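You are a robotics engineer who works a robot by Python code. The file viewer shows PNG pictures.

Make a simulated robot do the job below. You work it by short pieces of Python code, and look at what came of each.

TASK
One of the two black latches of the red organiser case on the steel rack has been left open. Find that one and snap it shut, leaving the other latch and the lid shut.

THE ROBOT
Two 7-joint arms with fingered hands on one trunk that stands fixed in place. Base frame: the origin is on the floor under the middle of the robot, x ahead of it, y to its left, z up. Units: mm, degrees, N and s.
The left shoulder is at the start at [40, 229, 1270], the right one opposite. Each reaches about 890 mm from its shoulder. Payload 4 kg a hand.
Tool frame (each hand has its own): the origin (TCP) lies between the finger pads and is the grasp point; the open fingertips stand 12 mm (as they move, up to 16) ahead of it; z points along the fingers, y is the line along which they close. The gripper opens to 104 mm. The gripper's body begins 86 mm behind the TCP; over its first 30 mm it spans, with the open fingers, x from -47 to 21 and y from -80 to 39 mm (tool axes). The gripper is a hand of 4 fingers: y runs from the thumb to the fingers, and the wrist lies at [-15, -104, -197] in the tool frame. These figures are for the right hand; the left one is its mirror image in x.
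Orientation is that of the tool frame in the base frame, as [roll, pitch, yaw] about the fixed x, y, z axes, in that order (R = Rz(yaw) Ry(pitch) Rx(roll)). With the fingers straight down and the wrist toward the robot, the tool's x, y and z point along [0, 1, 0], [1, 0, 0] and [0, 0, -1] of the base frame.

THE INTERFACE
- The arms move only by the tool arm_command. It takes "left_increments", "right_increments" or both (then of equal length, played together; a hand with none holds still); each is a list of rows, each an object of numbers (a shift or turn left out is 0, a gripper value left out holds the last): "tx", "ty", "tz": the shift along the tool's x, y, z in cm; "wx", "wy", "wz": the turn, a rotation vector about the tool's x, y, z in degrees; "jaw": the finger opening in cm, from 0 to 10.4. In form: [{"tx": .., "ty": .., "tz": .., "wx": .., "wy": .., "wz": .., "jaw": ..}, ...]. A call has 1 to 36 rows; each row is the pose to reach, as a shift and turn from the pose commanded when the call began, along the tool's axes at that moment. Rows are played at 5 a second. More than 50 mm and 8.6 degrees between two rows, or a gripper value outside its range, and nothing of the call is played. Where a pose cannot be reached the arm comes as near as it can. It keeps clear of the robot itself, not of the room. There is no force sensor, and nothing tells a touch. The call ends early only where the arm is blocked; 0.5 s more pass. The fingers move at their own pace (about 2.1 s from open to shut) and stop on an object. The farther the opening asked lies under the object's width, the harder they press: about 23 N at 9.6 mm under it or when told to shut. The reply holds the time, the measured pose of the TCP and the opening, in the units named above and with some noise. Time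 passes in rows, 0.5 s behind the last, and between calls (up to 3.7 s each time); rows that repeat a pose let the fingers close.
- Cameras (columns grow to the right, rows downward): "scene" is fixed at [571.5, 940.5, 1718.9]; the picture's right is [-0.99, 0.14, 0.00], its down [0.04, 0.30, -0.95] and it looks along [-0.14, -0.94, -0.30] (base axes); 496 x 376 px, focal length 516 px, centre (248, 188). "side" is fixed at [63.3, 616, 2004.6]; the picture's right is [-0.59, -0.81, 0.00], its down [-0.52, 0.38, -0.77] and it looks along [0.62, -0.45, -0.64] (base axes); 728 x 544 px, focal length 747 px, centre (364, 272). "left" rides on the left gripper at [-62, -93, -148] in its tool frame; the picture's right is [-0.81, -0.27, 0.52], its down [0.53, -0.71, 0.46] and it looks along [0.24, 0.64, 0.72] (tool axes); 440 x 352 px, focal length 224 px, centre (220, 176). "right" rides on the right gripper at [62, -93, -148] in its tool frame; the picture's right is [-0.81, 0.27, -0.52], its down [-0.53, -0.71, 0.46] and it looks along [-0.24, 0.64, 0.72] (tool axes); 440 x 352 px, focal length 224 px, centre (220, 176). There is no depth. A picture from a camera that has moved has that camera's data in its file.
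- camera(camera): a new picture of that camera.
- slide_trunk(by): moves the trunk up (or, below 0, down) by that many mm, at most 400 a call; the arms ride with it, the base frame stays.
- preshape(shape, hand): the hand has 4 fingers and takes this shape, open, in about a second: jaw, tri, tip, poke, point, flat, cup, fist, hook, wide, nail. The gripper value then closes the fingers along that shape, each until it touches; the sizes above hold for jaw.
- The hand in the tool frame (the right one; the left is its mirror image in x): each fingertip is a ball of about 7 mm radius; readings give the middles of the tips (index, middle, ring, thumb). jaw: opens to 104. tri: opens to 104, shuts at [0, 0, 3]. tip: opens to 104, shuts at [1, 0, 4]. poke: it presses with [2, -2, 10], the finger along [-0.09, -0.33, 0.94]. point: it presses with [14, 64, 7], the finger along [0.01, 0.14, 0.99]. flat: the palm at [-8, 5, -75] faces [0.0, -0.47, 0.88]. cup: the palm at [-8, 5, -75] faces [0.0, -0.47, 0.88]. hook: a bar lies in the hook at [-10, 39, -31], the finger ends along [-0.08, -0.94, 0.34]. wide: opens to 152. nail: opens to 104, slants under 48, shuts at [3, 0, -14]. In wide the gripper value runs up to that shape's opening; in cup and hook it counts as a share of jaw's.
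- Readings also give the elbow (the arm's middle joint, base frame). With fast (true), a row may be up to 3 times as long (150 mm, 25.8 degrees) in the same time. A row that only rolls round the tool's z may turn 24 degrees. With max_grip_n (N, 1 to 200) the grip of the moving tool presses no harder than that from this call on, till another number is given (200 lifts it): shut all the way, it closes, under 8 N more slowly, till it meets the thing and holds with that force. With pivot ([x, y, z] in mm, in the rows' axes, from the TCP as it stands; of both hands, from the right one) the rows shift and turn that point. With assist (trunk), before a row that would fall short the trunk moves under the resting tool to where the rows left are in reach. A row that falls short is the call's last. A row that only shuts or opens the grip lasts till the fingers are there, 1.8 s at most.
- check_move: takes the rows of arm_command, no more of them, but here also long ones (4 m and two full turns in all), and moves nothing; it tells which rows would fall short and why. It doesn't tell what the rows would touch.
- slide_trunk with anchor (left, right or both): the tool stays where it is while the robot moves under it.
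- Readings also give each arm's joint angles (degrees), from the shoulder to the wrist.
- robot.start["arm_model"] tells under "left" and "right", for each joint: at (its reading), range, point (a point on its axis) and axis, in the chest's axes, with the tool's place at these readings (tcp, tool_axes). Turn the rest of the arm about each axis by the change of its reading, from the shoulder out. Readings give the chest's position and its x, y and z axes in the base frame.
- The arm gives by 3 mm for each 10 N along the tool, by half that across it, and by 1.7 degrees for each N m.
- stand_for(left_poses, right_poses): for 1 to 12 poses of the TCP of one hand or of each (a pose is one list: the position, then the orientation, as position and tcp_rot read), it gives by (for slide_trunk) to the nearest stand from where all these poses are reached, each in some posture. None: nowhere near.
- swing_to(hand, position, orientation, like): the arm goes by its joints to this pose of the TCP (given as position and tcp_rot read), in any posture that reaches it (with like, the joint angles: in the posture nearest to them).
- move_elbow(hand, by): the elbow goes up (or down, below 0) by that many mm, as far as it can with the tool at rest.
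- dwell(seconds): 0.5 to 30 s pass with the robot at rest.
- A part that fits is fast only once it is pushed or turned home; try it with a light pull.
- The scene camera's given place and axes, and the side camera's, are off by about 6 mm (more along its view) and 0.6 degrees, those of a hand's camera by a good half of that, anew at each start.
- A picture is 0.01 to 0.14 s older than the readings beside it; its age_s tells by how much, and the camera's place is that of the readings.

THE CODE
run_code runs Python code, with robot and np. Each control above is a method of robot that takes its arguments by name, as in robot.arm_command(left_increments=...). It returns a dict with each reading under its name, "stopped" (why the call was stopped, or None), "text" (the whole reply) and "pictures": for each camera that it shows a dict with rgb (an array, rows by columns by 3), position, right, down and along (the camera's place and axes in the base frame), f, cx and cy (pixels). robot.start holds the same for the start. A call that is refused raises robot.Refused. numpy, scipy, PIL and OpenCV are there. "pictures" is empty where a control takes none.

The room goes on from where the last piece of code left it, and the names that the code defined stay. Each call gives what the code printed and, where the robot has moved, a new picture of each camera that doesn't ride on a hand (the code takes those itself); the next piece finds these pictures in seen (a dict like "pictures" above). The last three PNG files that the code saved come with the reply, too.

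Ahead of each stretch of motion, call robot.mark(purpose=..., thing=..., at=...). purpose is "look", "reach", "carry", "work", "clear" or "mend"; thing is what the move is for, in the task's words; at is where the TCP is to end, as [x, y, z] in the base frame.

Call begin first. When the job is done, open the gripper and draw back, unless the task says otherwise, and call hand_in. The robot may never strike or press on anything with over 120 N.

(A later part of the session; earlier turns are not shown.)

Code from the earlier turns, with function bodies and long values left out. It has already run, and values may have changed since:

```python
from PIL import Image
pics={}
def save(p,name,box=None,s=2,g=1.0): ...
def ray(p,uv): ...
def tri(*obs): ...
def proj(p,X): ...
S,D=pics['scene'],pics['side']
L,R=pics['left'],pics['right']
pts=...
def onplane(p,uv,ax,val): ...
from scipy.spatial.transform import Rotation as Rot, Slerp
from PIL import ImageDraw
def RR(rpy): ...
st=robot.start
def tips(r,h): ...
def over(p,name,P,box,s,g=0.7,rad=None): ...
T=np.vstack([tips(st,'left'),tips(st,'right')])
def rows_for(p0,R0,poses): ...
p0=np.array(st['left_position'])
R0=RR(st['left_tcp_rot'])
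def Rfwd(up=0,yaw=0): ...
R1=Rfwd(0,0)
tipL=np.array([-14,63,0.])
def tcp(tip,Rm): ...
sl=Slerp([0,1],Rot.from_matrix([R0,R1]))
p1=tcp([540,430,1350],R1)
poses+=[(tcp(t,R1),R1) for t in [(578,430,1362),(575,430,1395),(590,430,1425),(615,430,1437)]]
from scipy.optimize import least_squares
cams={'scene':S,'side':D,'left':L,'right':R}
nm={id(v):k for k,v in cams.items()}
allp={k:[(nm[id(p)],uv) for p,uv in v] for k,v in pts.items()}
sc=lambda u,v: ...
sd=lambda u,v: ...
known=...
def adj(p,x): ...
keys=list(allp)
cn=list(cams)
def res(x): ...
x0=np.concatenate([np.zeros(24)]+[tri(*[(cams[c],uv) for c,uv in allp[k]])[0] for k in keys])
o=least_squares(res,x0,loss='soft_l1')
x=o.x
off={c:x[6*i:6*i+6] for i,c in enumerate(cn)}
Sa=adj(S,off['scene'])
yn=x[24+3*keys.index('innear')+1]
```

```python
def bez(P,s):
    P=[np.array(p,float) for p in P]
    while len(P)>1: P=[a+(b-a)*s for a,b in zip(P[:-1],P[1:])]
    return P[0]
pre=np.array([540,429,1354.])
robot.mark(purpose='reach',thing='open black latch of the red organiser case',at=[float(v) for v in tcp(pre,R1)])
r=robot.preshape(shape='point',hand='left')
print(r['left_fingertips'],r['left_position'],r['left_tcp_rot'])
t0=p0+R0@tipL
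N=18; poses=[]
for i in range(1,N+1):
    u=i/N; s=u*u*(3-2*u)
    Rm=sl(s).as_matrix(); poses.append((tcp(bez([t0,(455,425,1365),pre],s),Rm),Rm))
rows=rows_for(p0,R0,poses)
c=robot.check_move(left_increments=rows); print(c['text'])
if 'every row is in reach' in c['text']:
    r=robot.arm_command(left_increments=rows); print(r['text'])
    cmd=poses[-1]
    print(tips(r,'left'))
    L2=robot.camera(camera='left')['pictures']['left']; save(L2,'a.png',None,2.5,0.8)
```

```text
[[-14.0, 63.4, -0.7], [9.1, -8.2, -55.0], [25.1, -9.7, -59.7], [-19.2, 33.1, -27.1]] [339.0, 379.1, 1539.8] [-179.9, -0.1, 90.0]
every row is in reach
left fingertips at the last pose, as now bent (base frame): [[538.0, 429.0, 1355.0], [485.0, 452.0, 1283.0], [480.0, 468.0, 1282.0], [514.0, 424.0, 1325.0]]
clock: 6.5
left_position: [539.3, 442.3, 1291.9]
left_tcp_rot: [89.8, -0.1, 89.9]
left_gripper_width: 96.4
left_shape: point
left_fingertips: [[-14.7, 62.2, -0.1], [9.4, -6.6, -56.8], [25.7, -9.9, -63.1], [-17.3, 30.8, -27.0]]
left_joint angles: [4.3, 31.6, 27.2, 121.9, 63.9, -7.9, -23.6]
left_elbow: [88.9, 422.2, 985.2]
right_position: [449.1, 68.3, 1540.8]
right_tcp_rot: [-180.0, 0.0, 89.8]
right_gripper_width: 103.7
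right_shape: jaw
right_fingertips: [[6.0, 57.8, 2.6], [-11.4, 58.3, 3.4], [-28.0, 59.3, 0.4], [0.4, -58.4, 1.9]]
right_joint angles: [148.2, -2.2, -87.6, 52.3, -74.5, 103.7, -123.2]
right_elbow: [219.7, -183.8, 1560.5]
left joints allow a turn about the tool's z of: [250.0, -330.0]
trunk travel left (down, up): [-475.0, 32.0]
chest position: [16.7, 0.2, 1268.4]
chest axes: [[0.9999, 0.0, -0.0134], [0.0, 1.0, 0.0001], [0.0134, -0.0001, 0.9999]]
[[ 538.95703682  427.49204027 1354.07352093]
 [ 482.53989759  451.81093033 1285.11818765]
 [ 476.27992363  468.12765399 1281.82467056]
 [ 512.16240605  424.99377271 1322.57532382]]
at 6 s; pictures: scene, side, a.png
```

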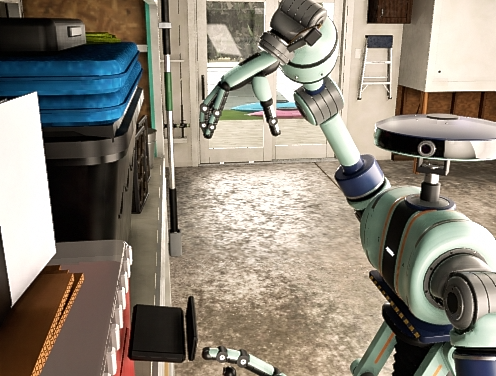

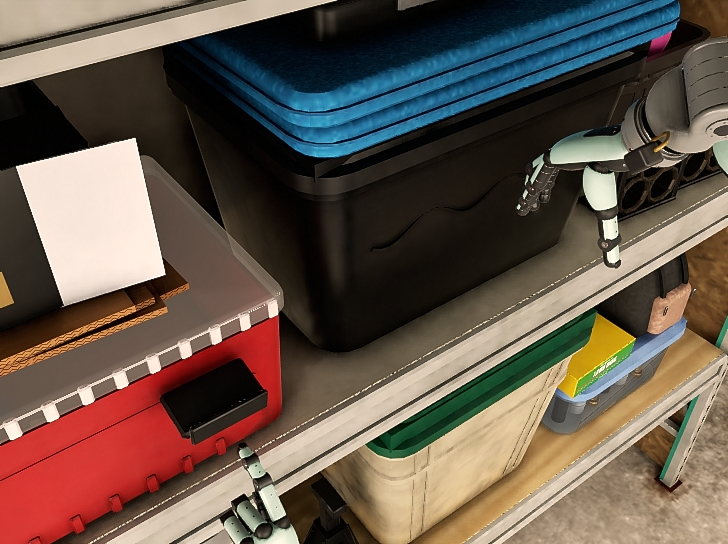

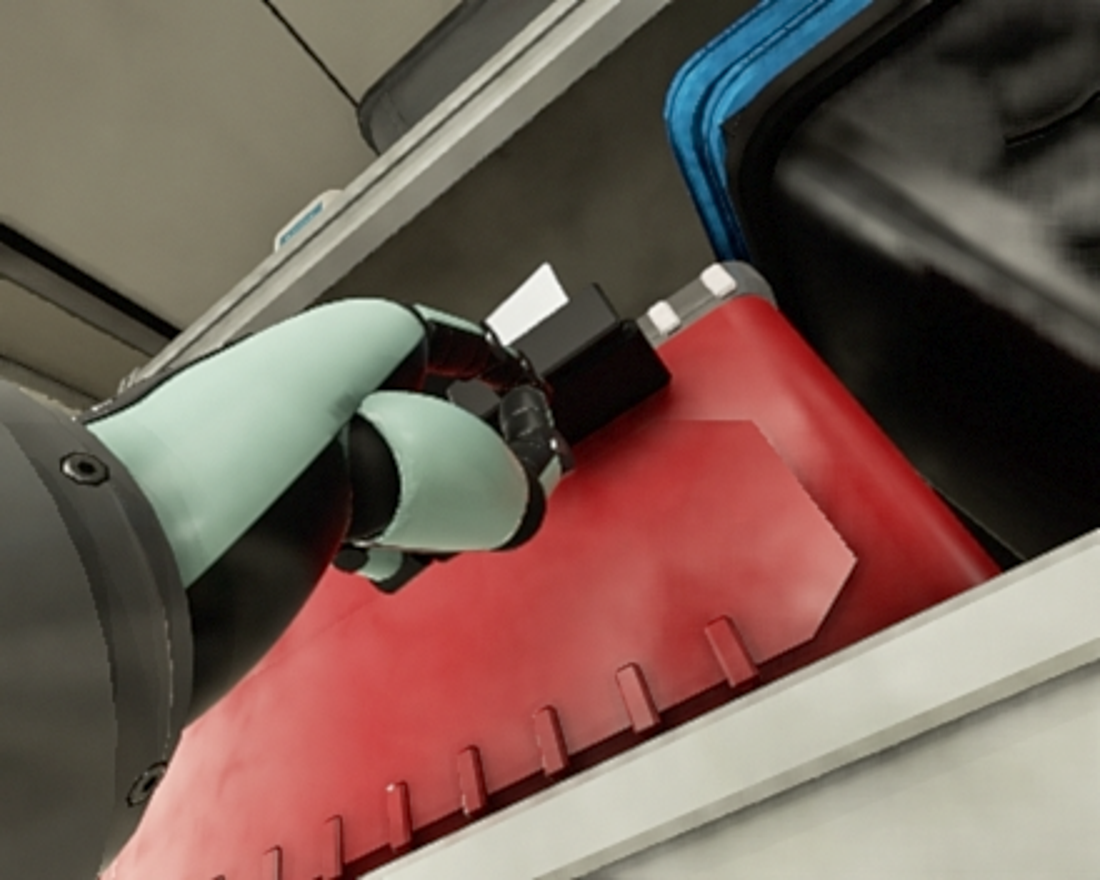

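```python
S2=adj(seen['scene'],off['scene']);D2=adj(seen['side'],off['side'])
tp=tips(r,'left')
over(S2,'a.png',tp,(110,280,300,376),6,0.6,rad=7)
over(D2,'b.png',tp,(150,340,320,544),5,0.6,rad=7)
P=[x[24+3*j:27+3*j] for j in range(len(keys))]+[(559,385,1377),(620.7,383.3,1387.7),(569.6,383.3,1379.2)]
over(adj(L2,off['left']),'c.png',P,(170,90,320,200),7,0.5)
```

```text
at 6 s; pictures: a.png, b.png, c.png
```

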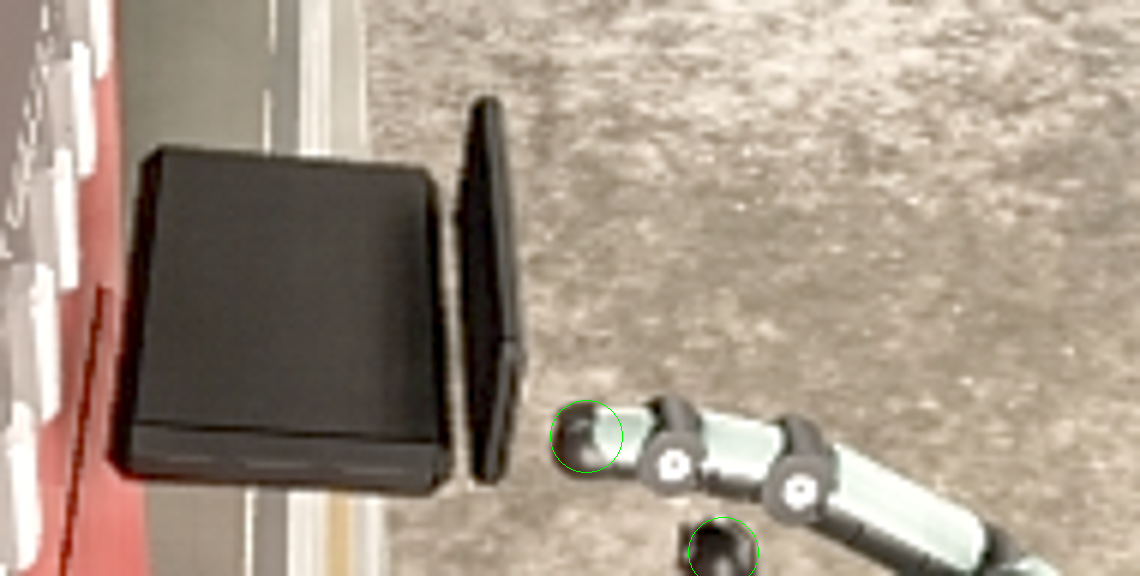

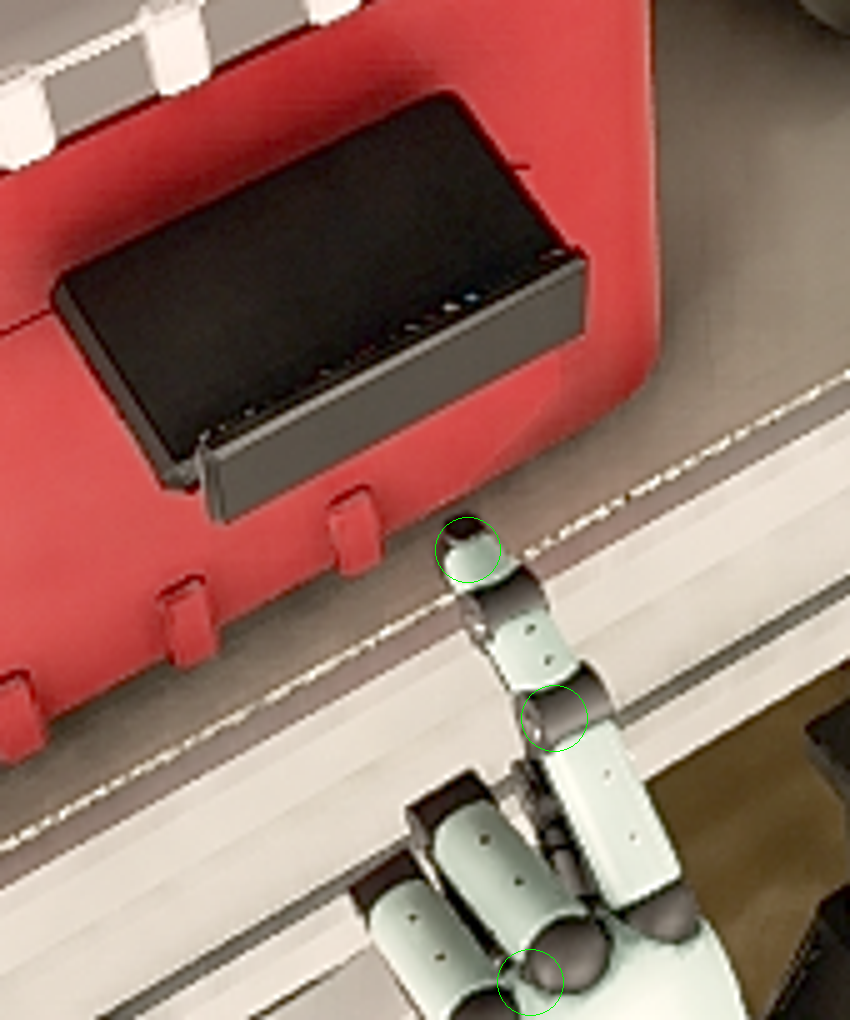

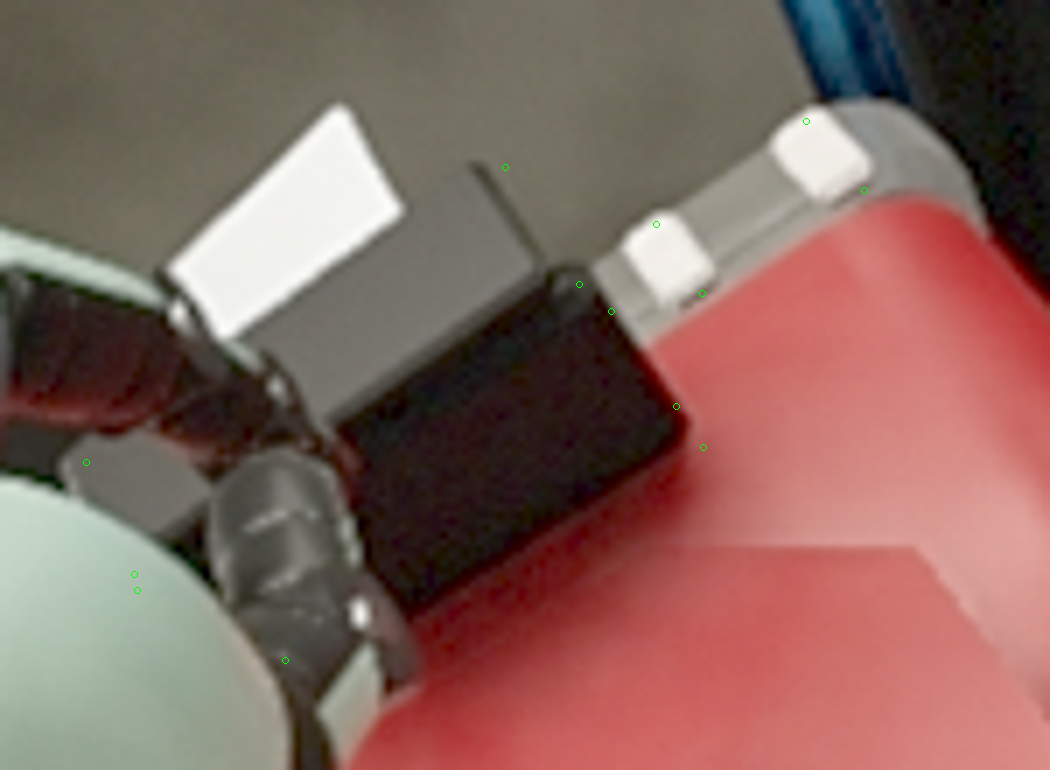

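```python
H=np.array([619,429,1394.])
def arc(th,rr=43,o=13):
    a=np.radians(th); return H+rr*np.array([-np.cos(a),0,np.sin(a)])+o*np.array([-np.sin(a),0,-np.cos(a)])
path=[(547,429,1354.5),(559,429,1356),(570,429,1360),(576,429,1368)]+[arc(t) for t in (-2,10,22,34,46,57,67,76,83,89)]+[(609,429,1437),(612,429,1437)]
robot.mark(purpose='work',thing='open black latch of the red organiser case',at=[float(v) for v in tcp(path[-1],R1)])
poses=[(tcp(t,R1),R1) for t in path]
r=robot.arm_command(left_increments=rows_for(cmd[0],cmd[1],poses)); cmd=poses[-1]
print(r['stopped'],r['left_position'],r['left_tcp_rot'],cmd[0],r['left_fingertips']); tp=tips(r,'left');print(tp)
S3=adj(robot.camera(camera='scene')['pictures']['scene'],off['scene']);D3=adj(robot.camera(camera='side')['pictures']['side'],off['side'])
L3=robot.camera(camera='left')['pictures']['left']
over(S3,'a.png',tp[:1],(80,240,220,376),7,0.6,rad=7)
over(D3,'b.png',tp[:1],(120,280,300,440),6,0.6,rad=7)
save(L3,'c.png',None,2.5,0.7)
```

```text
None [608.3, 443.7, 1375.7] [89.0, -0.1, 89.9] [ 612.  443. 1374.] [[-14.7, 62.2, -0.1], [9.4, -6.6, -56.8], [25.7, -9.9, -63.1], [-17.3, 30.8, -27.0]]
[[ 607.08863163  428.89357423 1437.86303035]
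 [ 551.6403523   453.21213741 1368.12612617]
 [ 545.42737347  469.52893173 1364.74513266]
 [ 580.73633354  426.39518214 1405.99385367]]
at 10 s; pictures: scene, side, a.png, b.png, c.png
```

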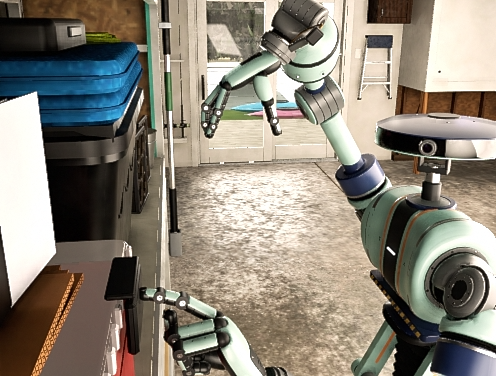

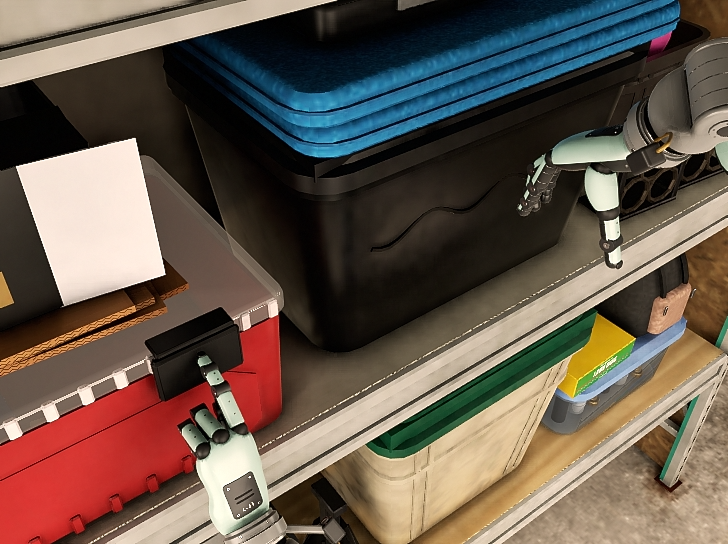

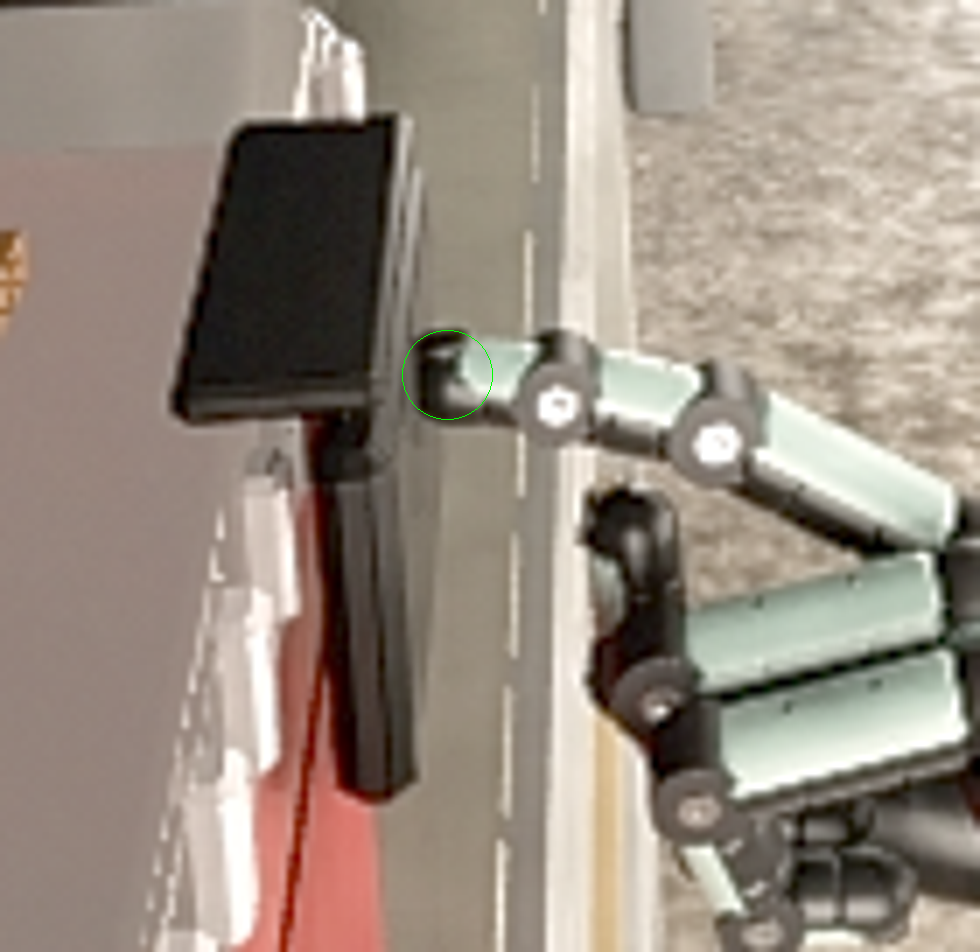

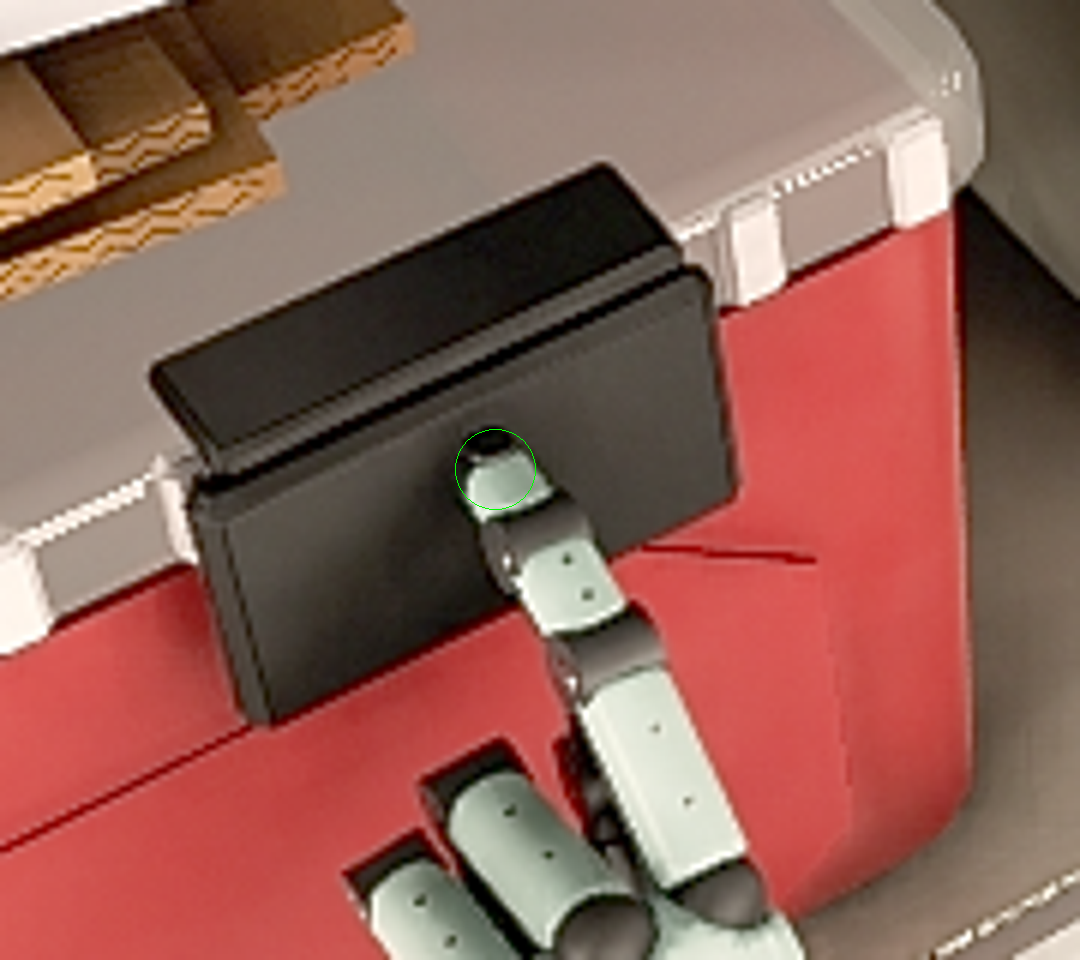

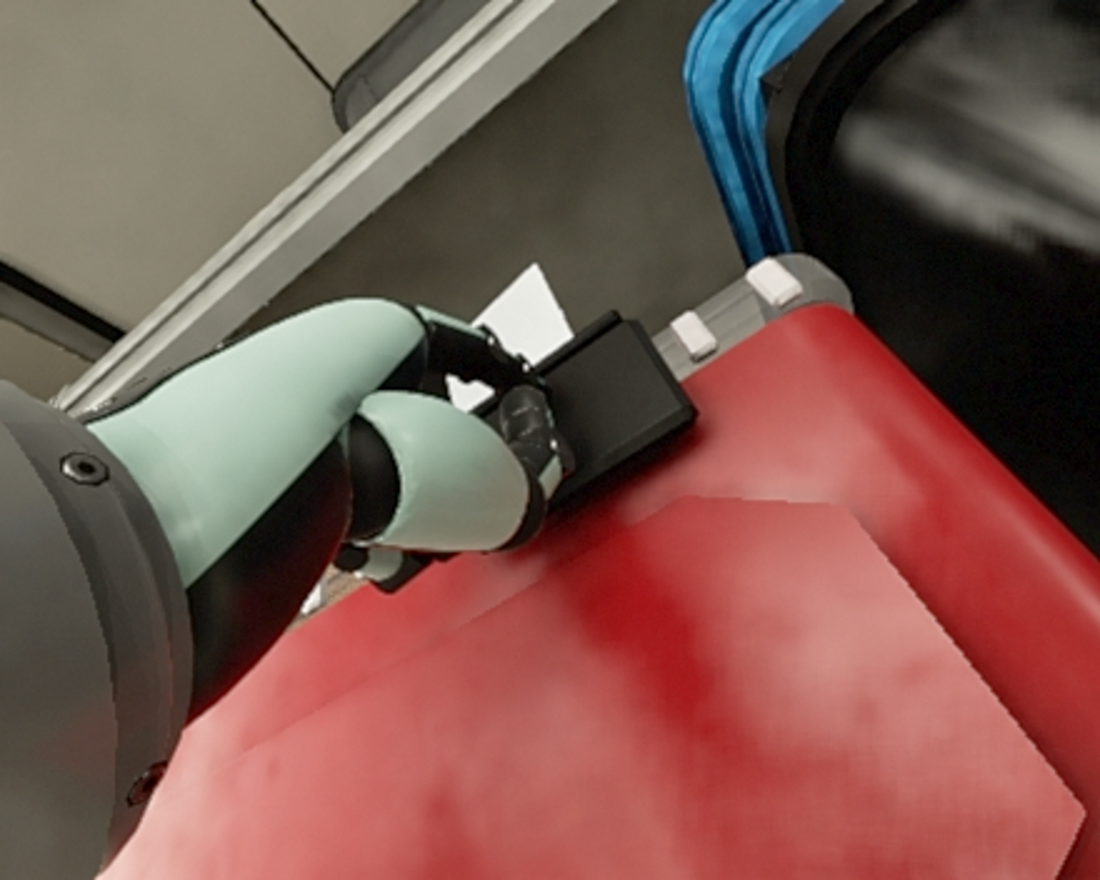

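```python
f=lambda u,v:(80+u/7,240+v/7)
for n,uv,y in [('top c',(350,470),475.2),('top front',(388,470),475.2),('top back',(313,470),475.2),('bot c',(378,800),475.2),('bot front',(416,775),475.2),('bot back',(340,780),475.2),('hook in',(175,405),472),('hook out',(372,400),472),('hook top in',(188,385),472),('hook top out',(365,378),472)]:
    print(n,onplane(S3,f(*uv),1,y))
g=lambda u,v:(120+u/6,280+v/6)
print(tri((S3,f(188,385)),(D3,g(155,368))),tri((S3,f(365,378)),(D3,g(218,455))))
print(tri((S3,f(238,127)),(D3,g(603,165))),tri((S3,f(395,117)),(D3,g(672,245))))
save(S3,'a.png',(95,245,160,365),9,0.45)
save(L3,'b.png',(170,90,340,230),6,0.5)
# has the case moved?
a=np.abs(D3['rgb'].astype(int)-D['rgb'].astype(int)).sum(2)
Image.fromarray(np.clip(a*2,0,255).astype(np.uint8)).resize((1092,816)).save('c.png')
```

```text
top c [ 618.2  475.2 1449.2]
top front [ 612.9  475.2 1448.7]
top back [ 623.3  475.2 1449.6]
bot c [ 617.8  475.2 1393.9]
bot front [ 612.1  475.2 1397.6]
bot back [ 623.   475.2 1397.9]
hook in [ 642.   472.  1459.8]
hook out [ 614.7  472.  1458.4]
hook top in [ 640.   472.  1462.8]
hook top out [ 615.4  472.  1462. ]
(array([ 639.6,  473.2, 1463.2]), [0.4, 0.4]) (array([ 615.1,  472.8, 1462. ]), [0.4, 0.4])
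(array([ 641.1,  386.6, 1462.6]), [0.3, 0.3]) (array([ 615.7,  386.4, 1462.4]), [0.6, 0.6])
at 10 s; pictures: a.png, b.png, c.png
```

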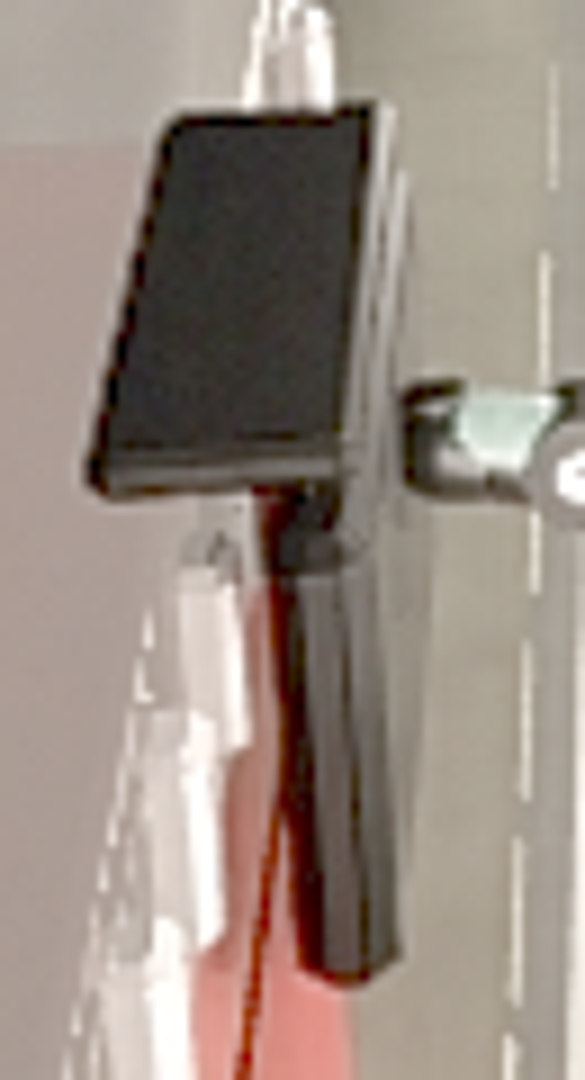

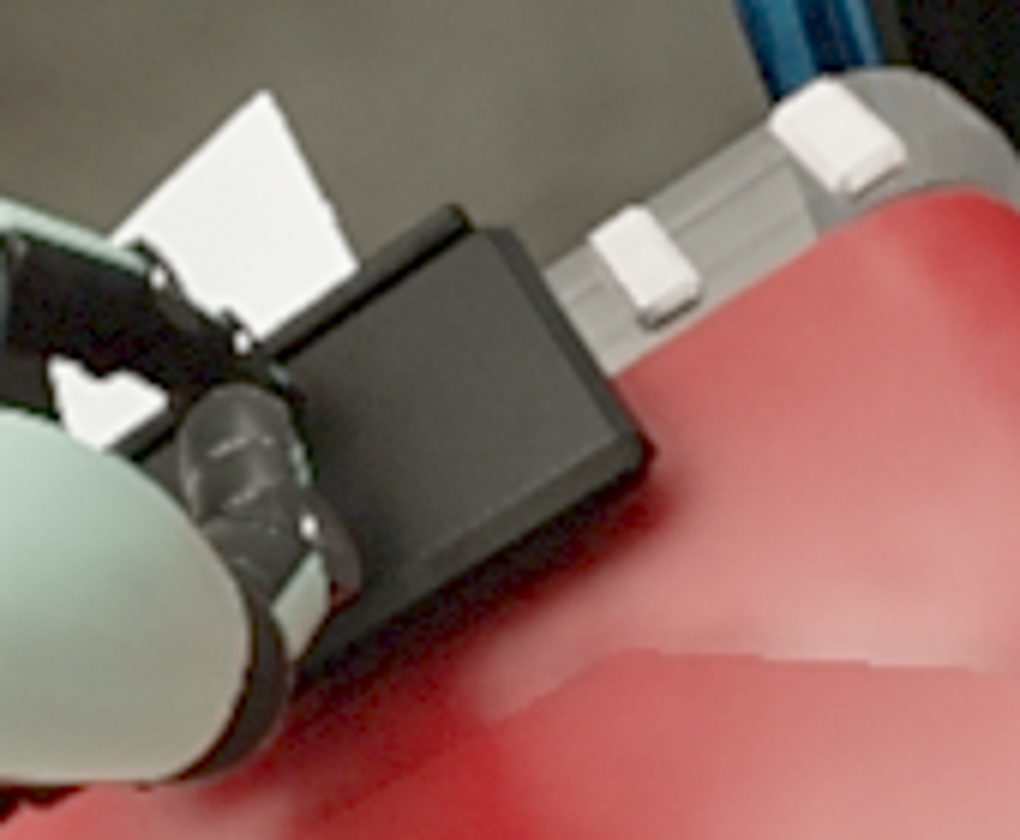

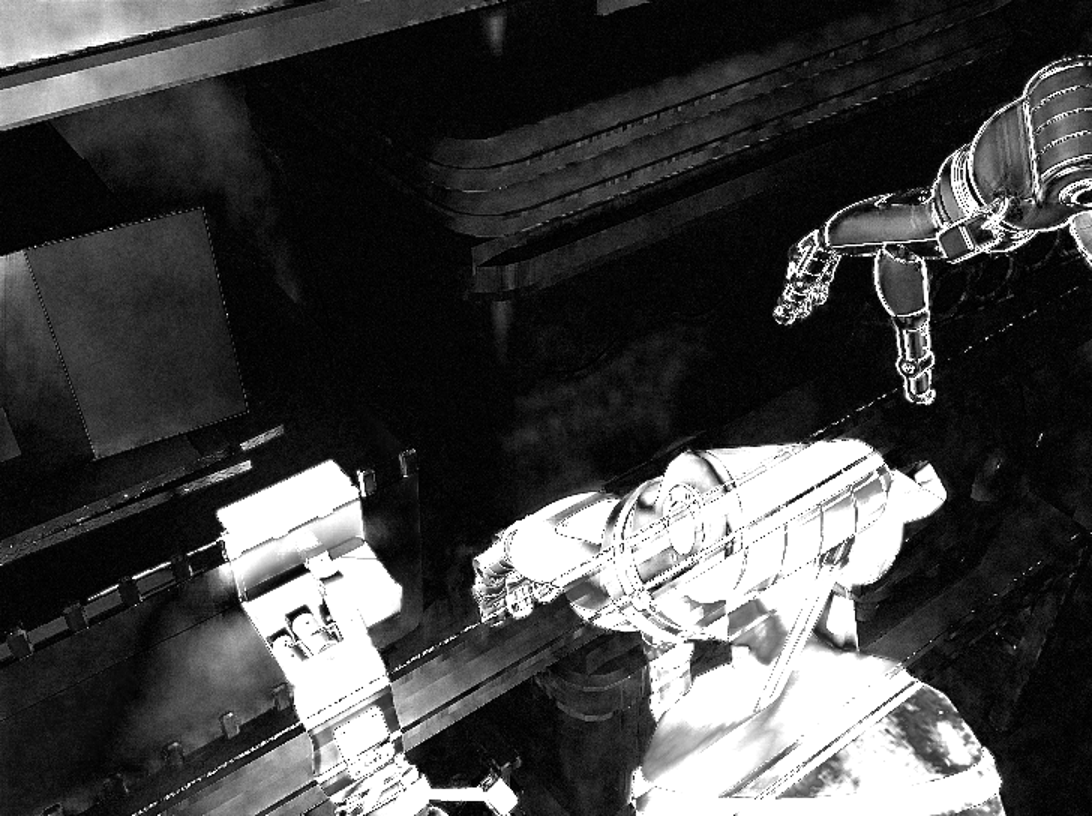

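```python
start=np.array([612,429,1437.]); end=np.array([480,429,1437.])
robot.mark(purpose='clear',thing='black latch of the red organiser case',at=[float(v) for v in tcp(end,R1)])
N=7
poses=[(tcp(start+(end-start)*(u*u*(3-2*u)),R1),R1) for u in np.arange(1,N+1)/N]
r=robot.arm_command(left_increments=rows_for(cmd[0],cmd[1],poses)); cmd=poses[-1]
print(r['stopped'],r['left_position'],r['left_tcp_rot'],r['left_gripper_width'])
S4=adj(robot.camera(camera='scene')['pictures']['scene'],off['scene']);D4=robot.camera(camera='side')['pictures']['side']
L4=robot.camera(camera='left')['pictures']['left']
save(S4,'a.png',(95,245,160,365),9,0.45)
save(D4,'b.png',(120,280,300,440),6,0.6)
save(L4,'c.png',None,2.5,0.7)
```

```text
None [479.1, 442.4, 1374.5] [90.0, 0.0, 90.0] 96.4
at 12 s; pictures: scene, side, a.png, b.png, c.png
```

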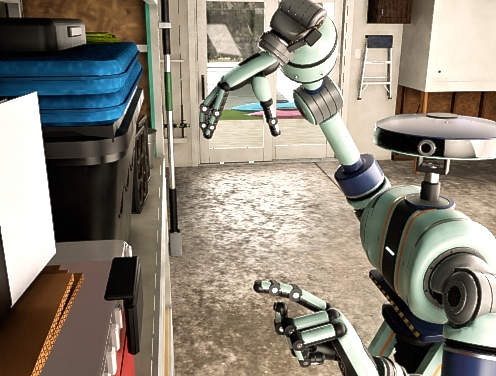

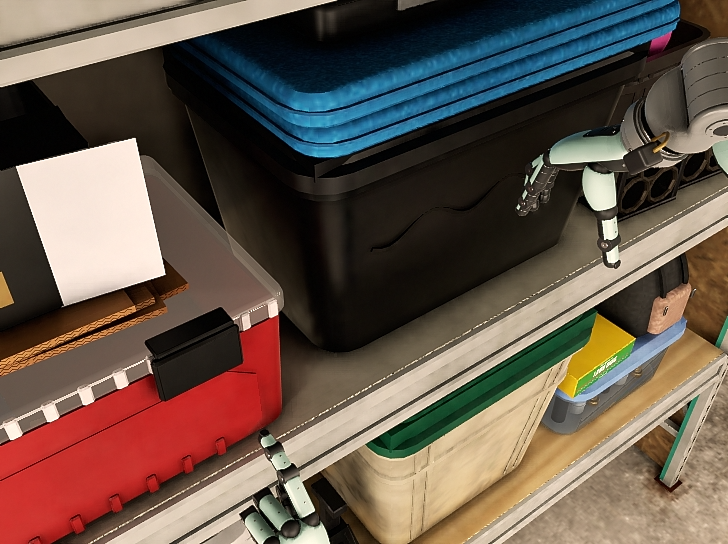

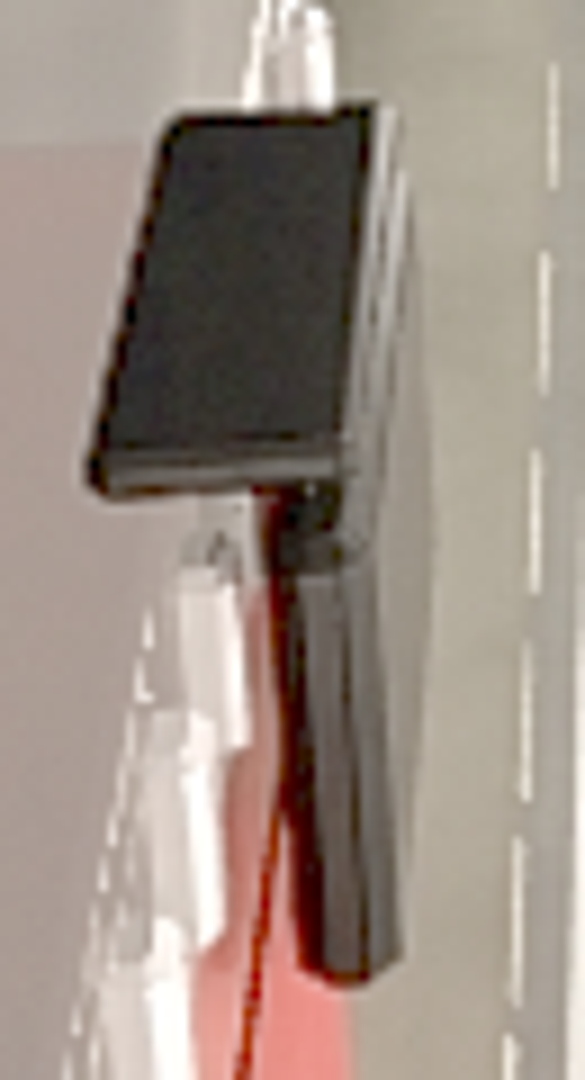

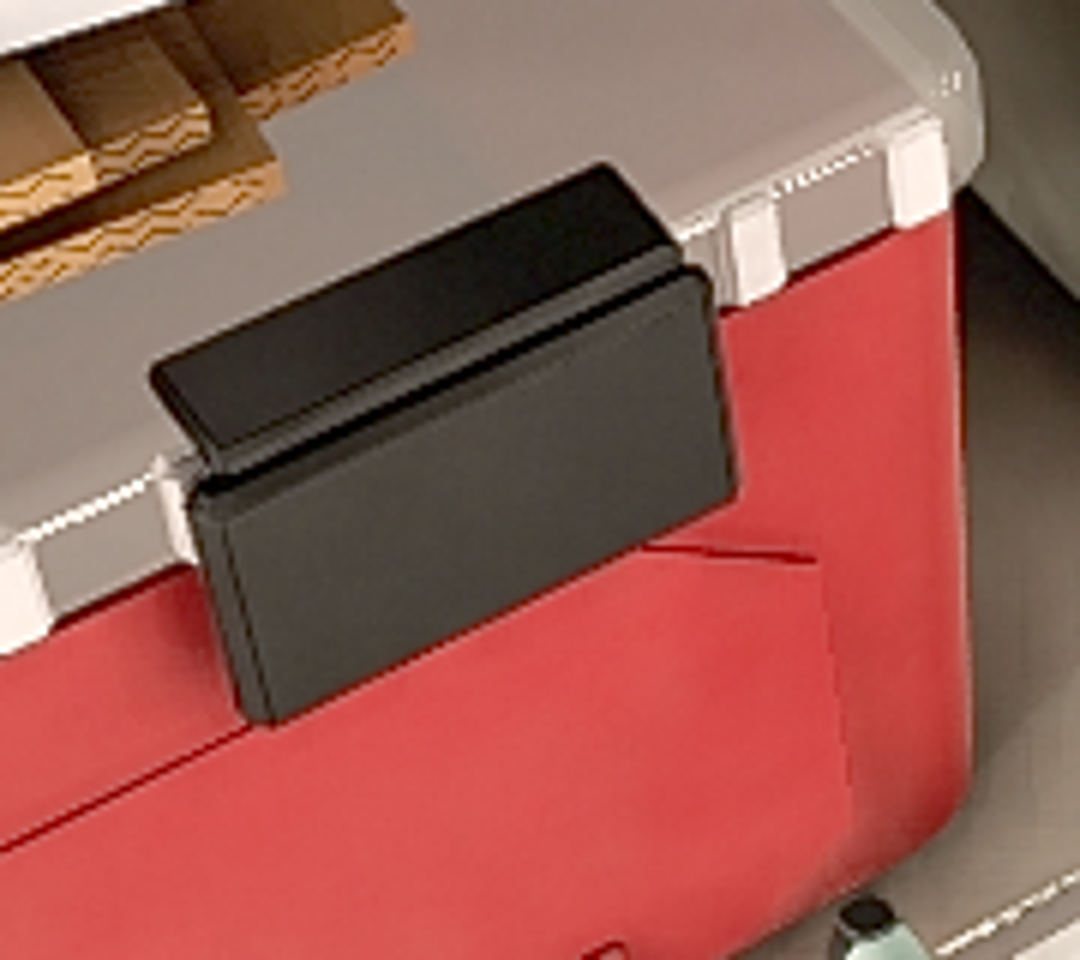

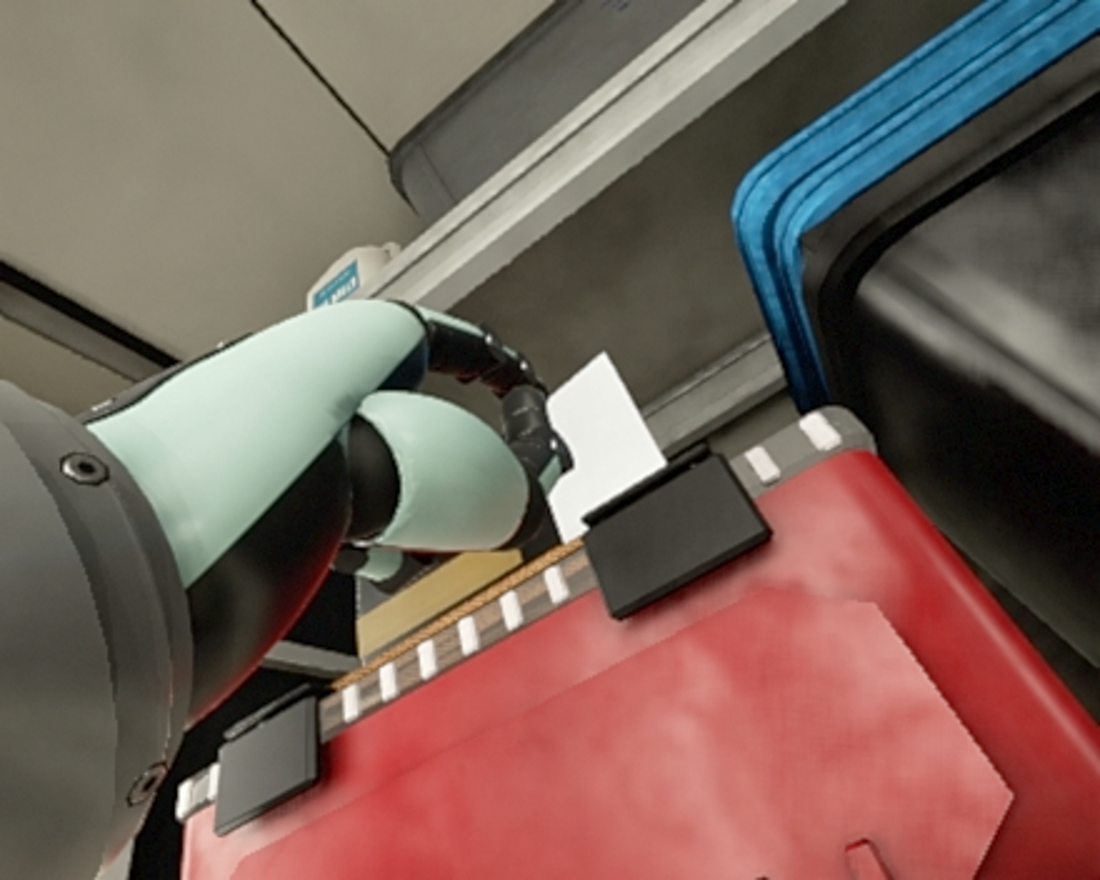

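Request:
hand_in()

```text
Handed in.
```

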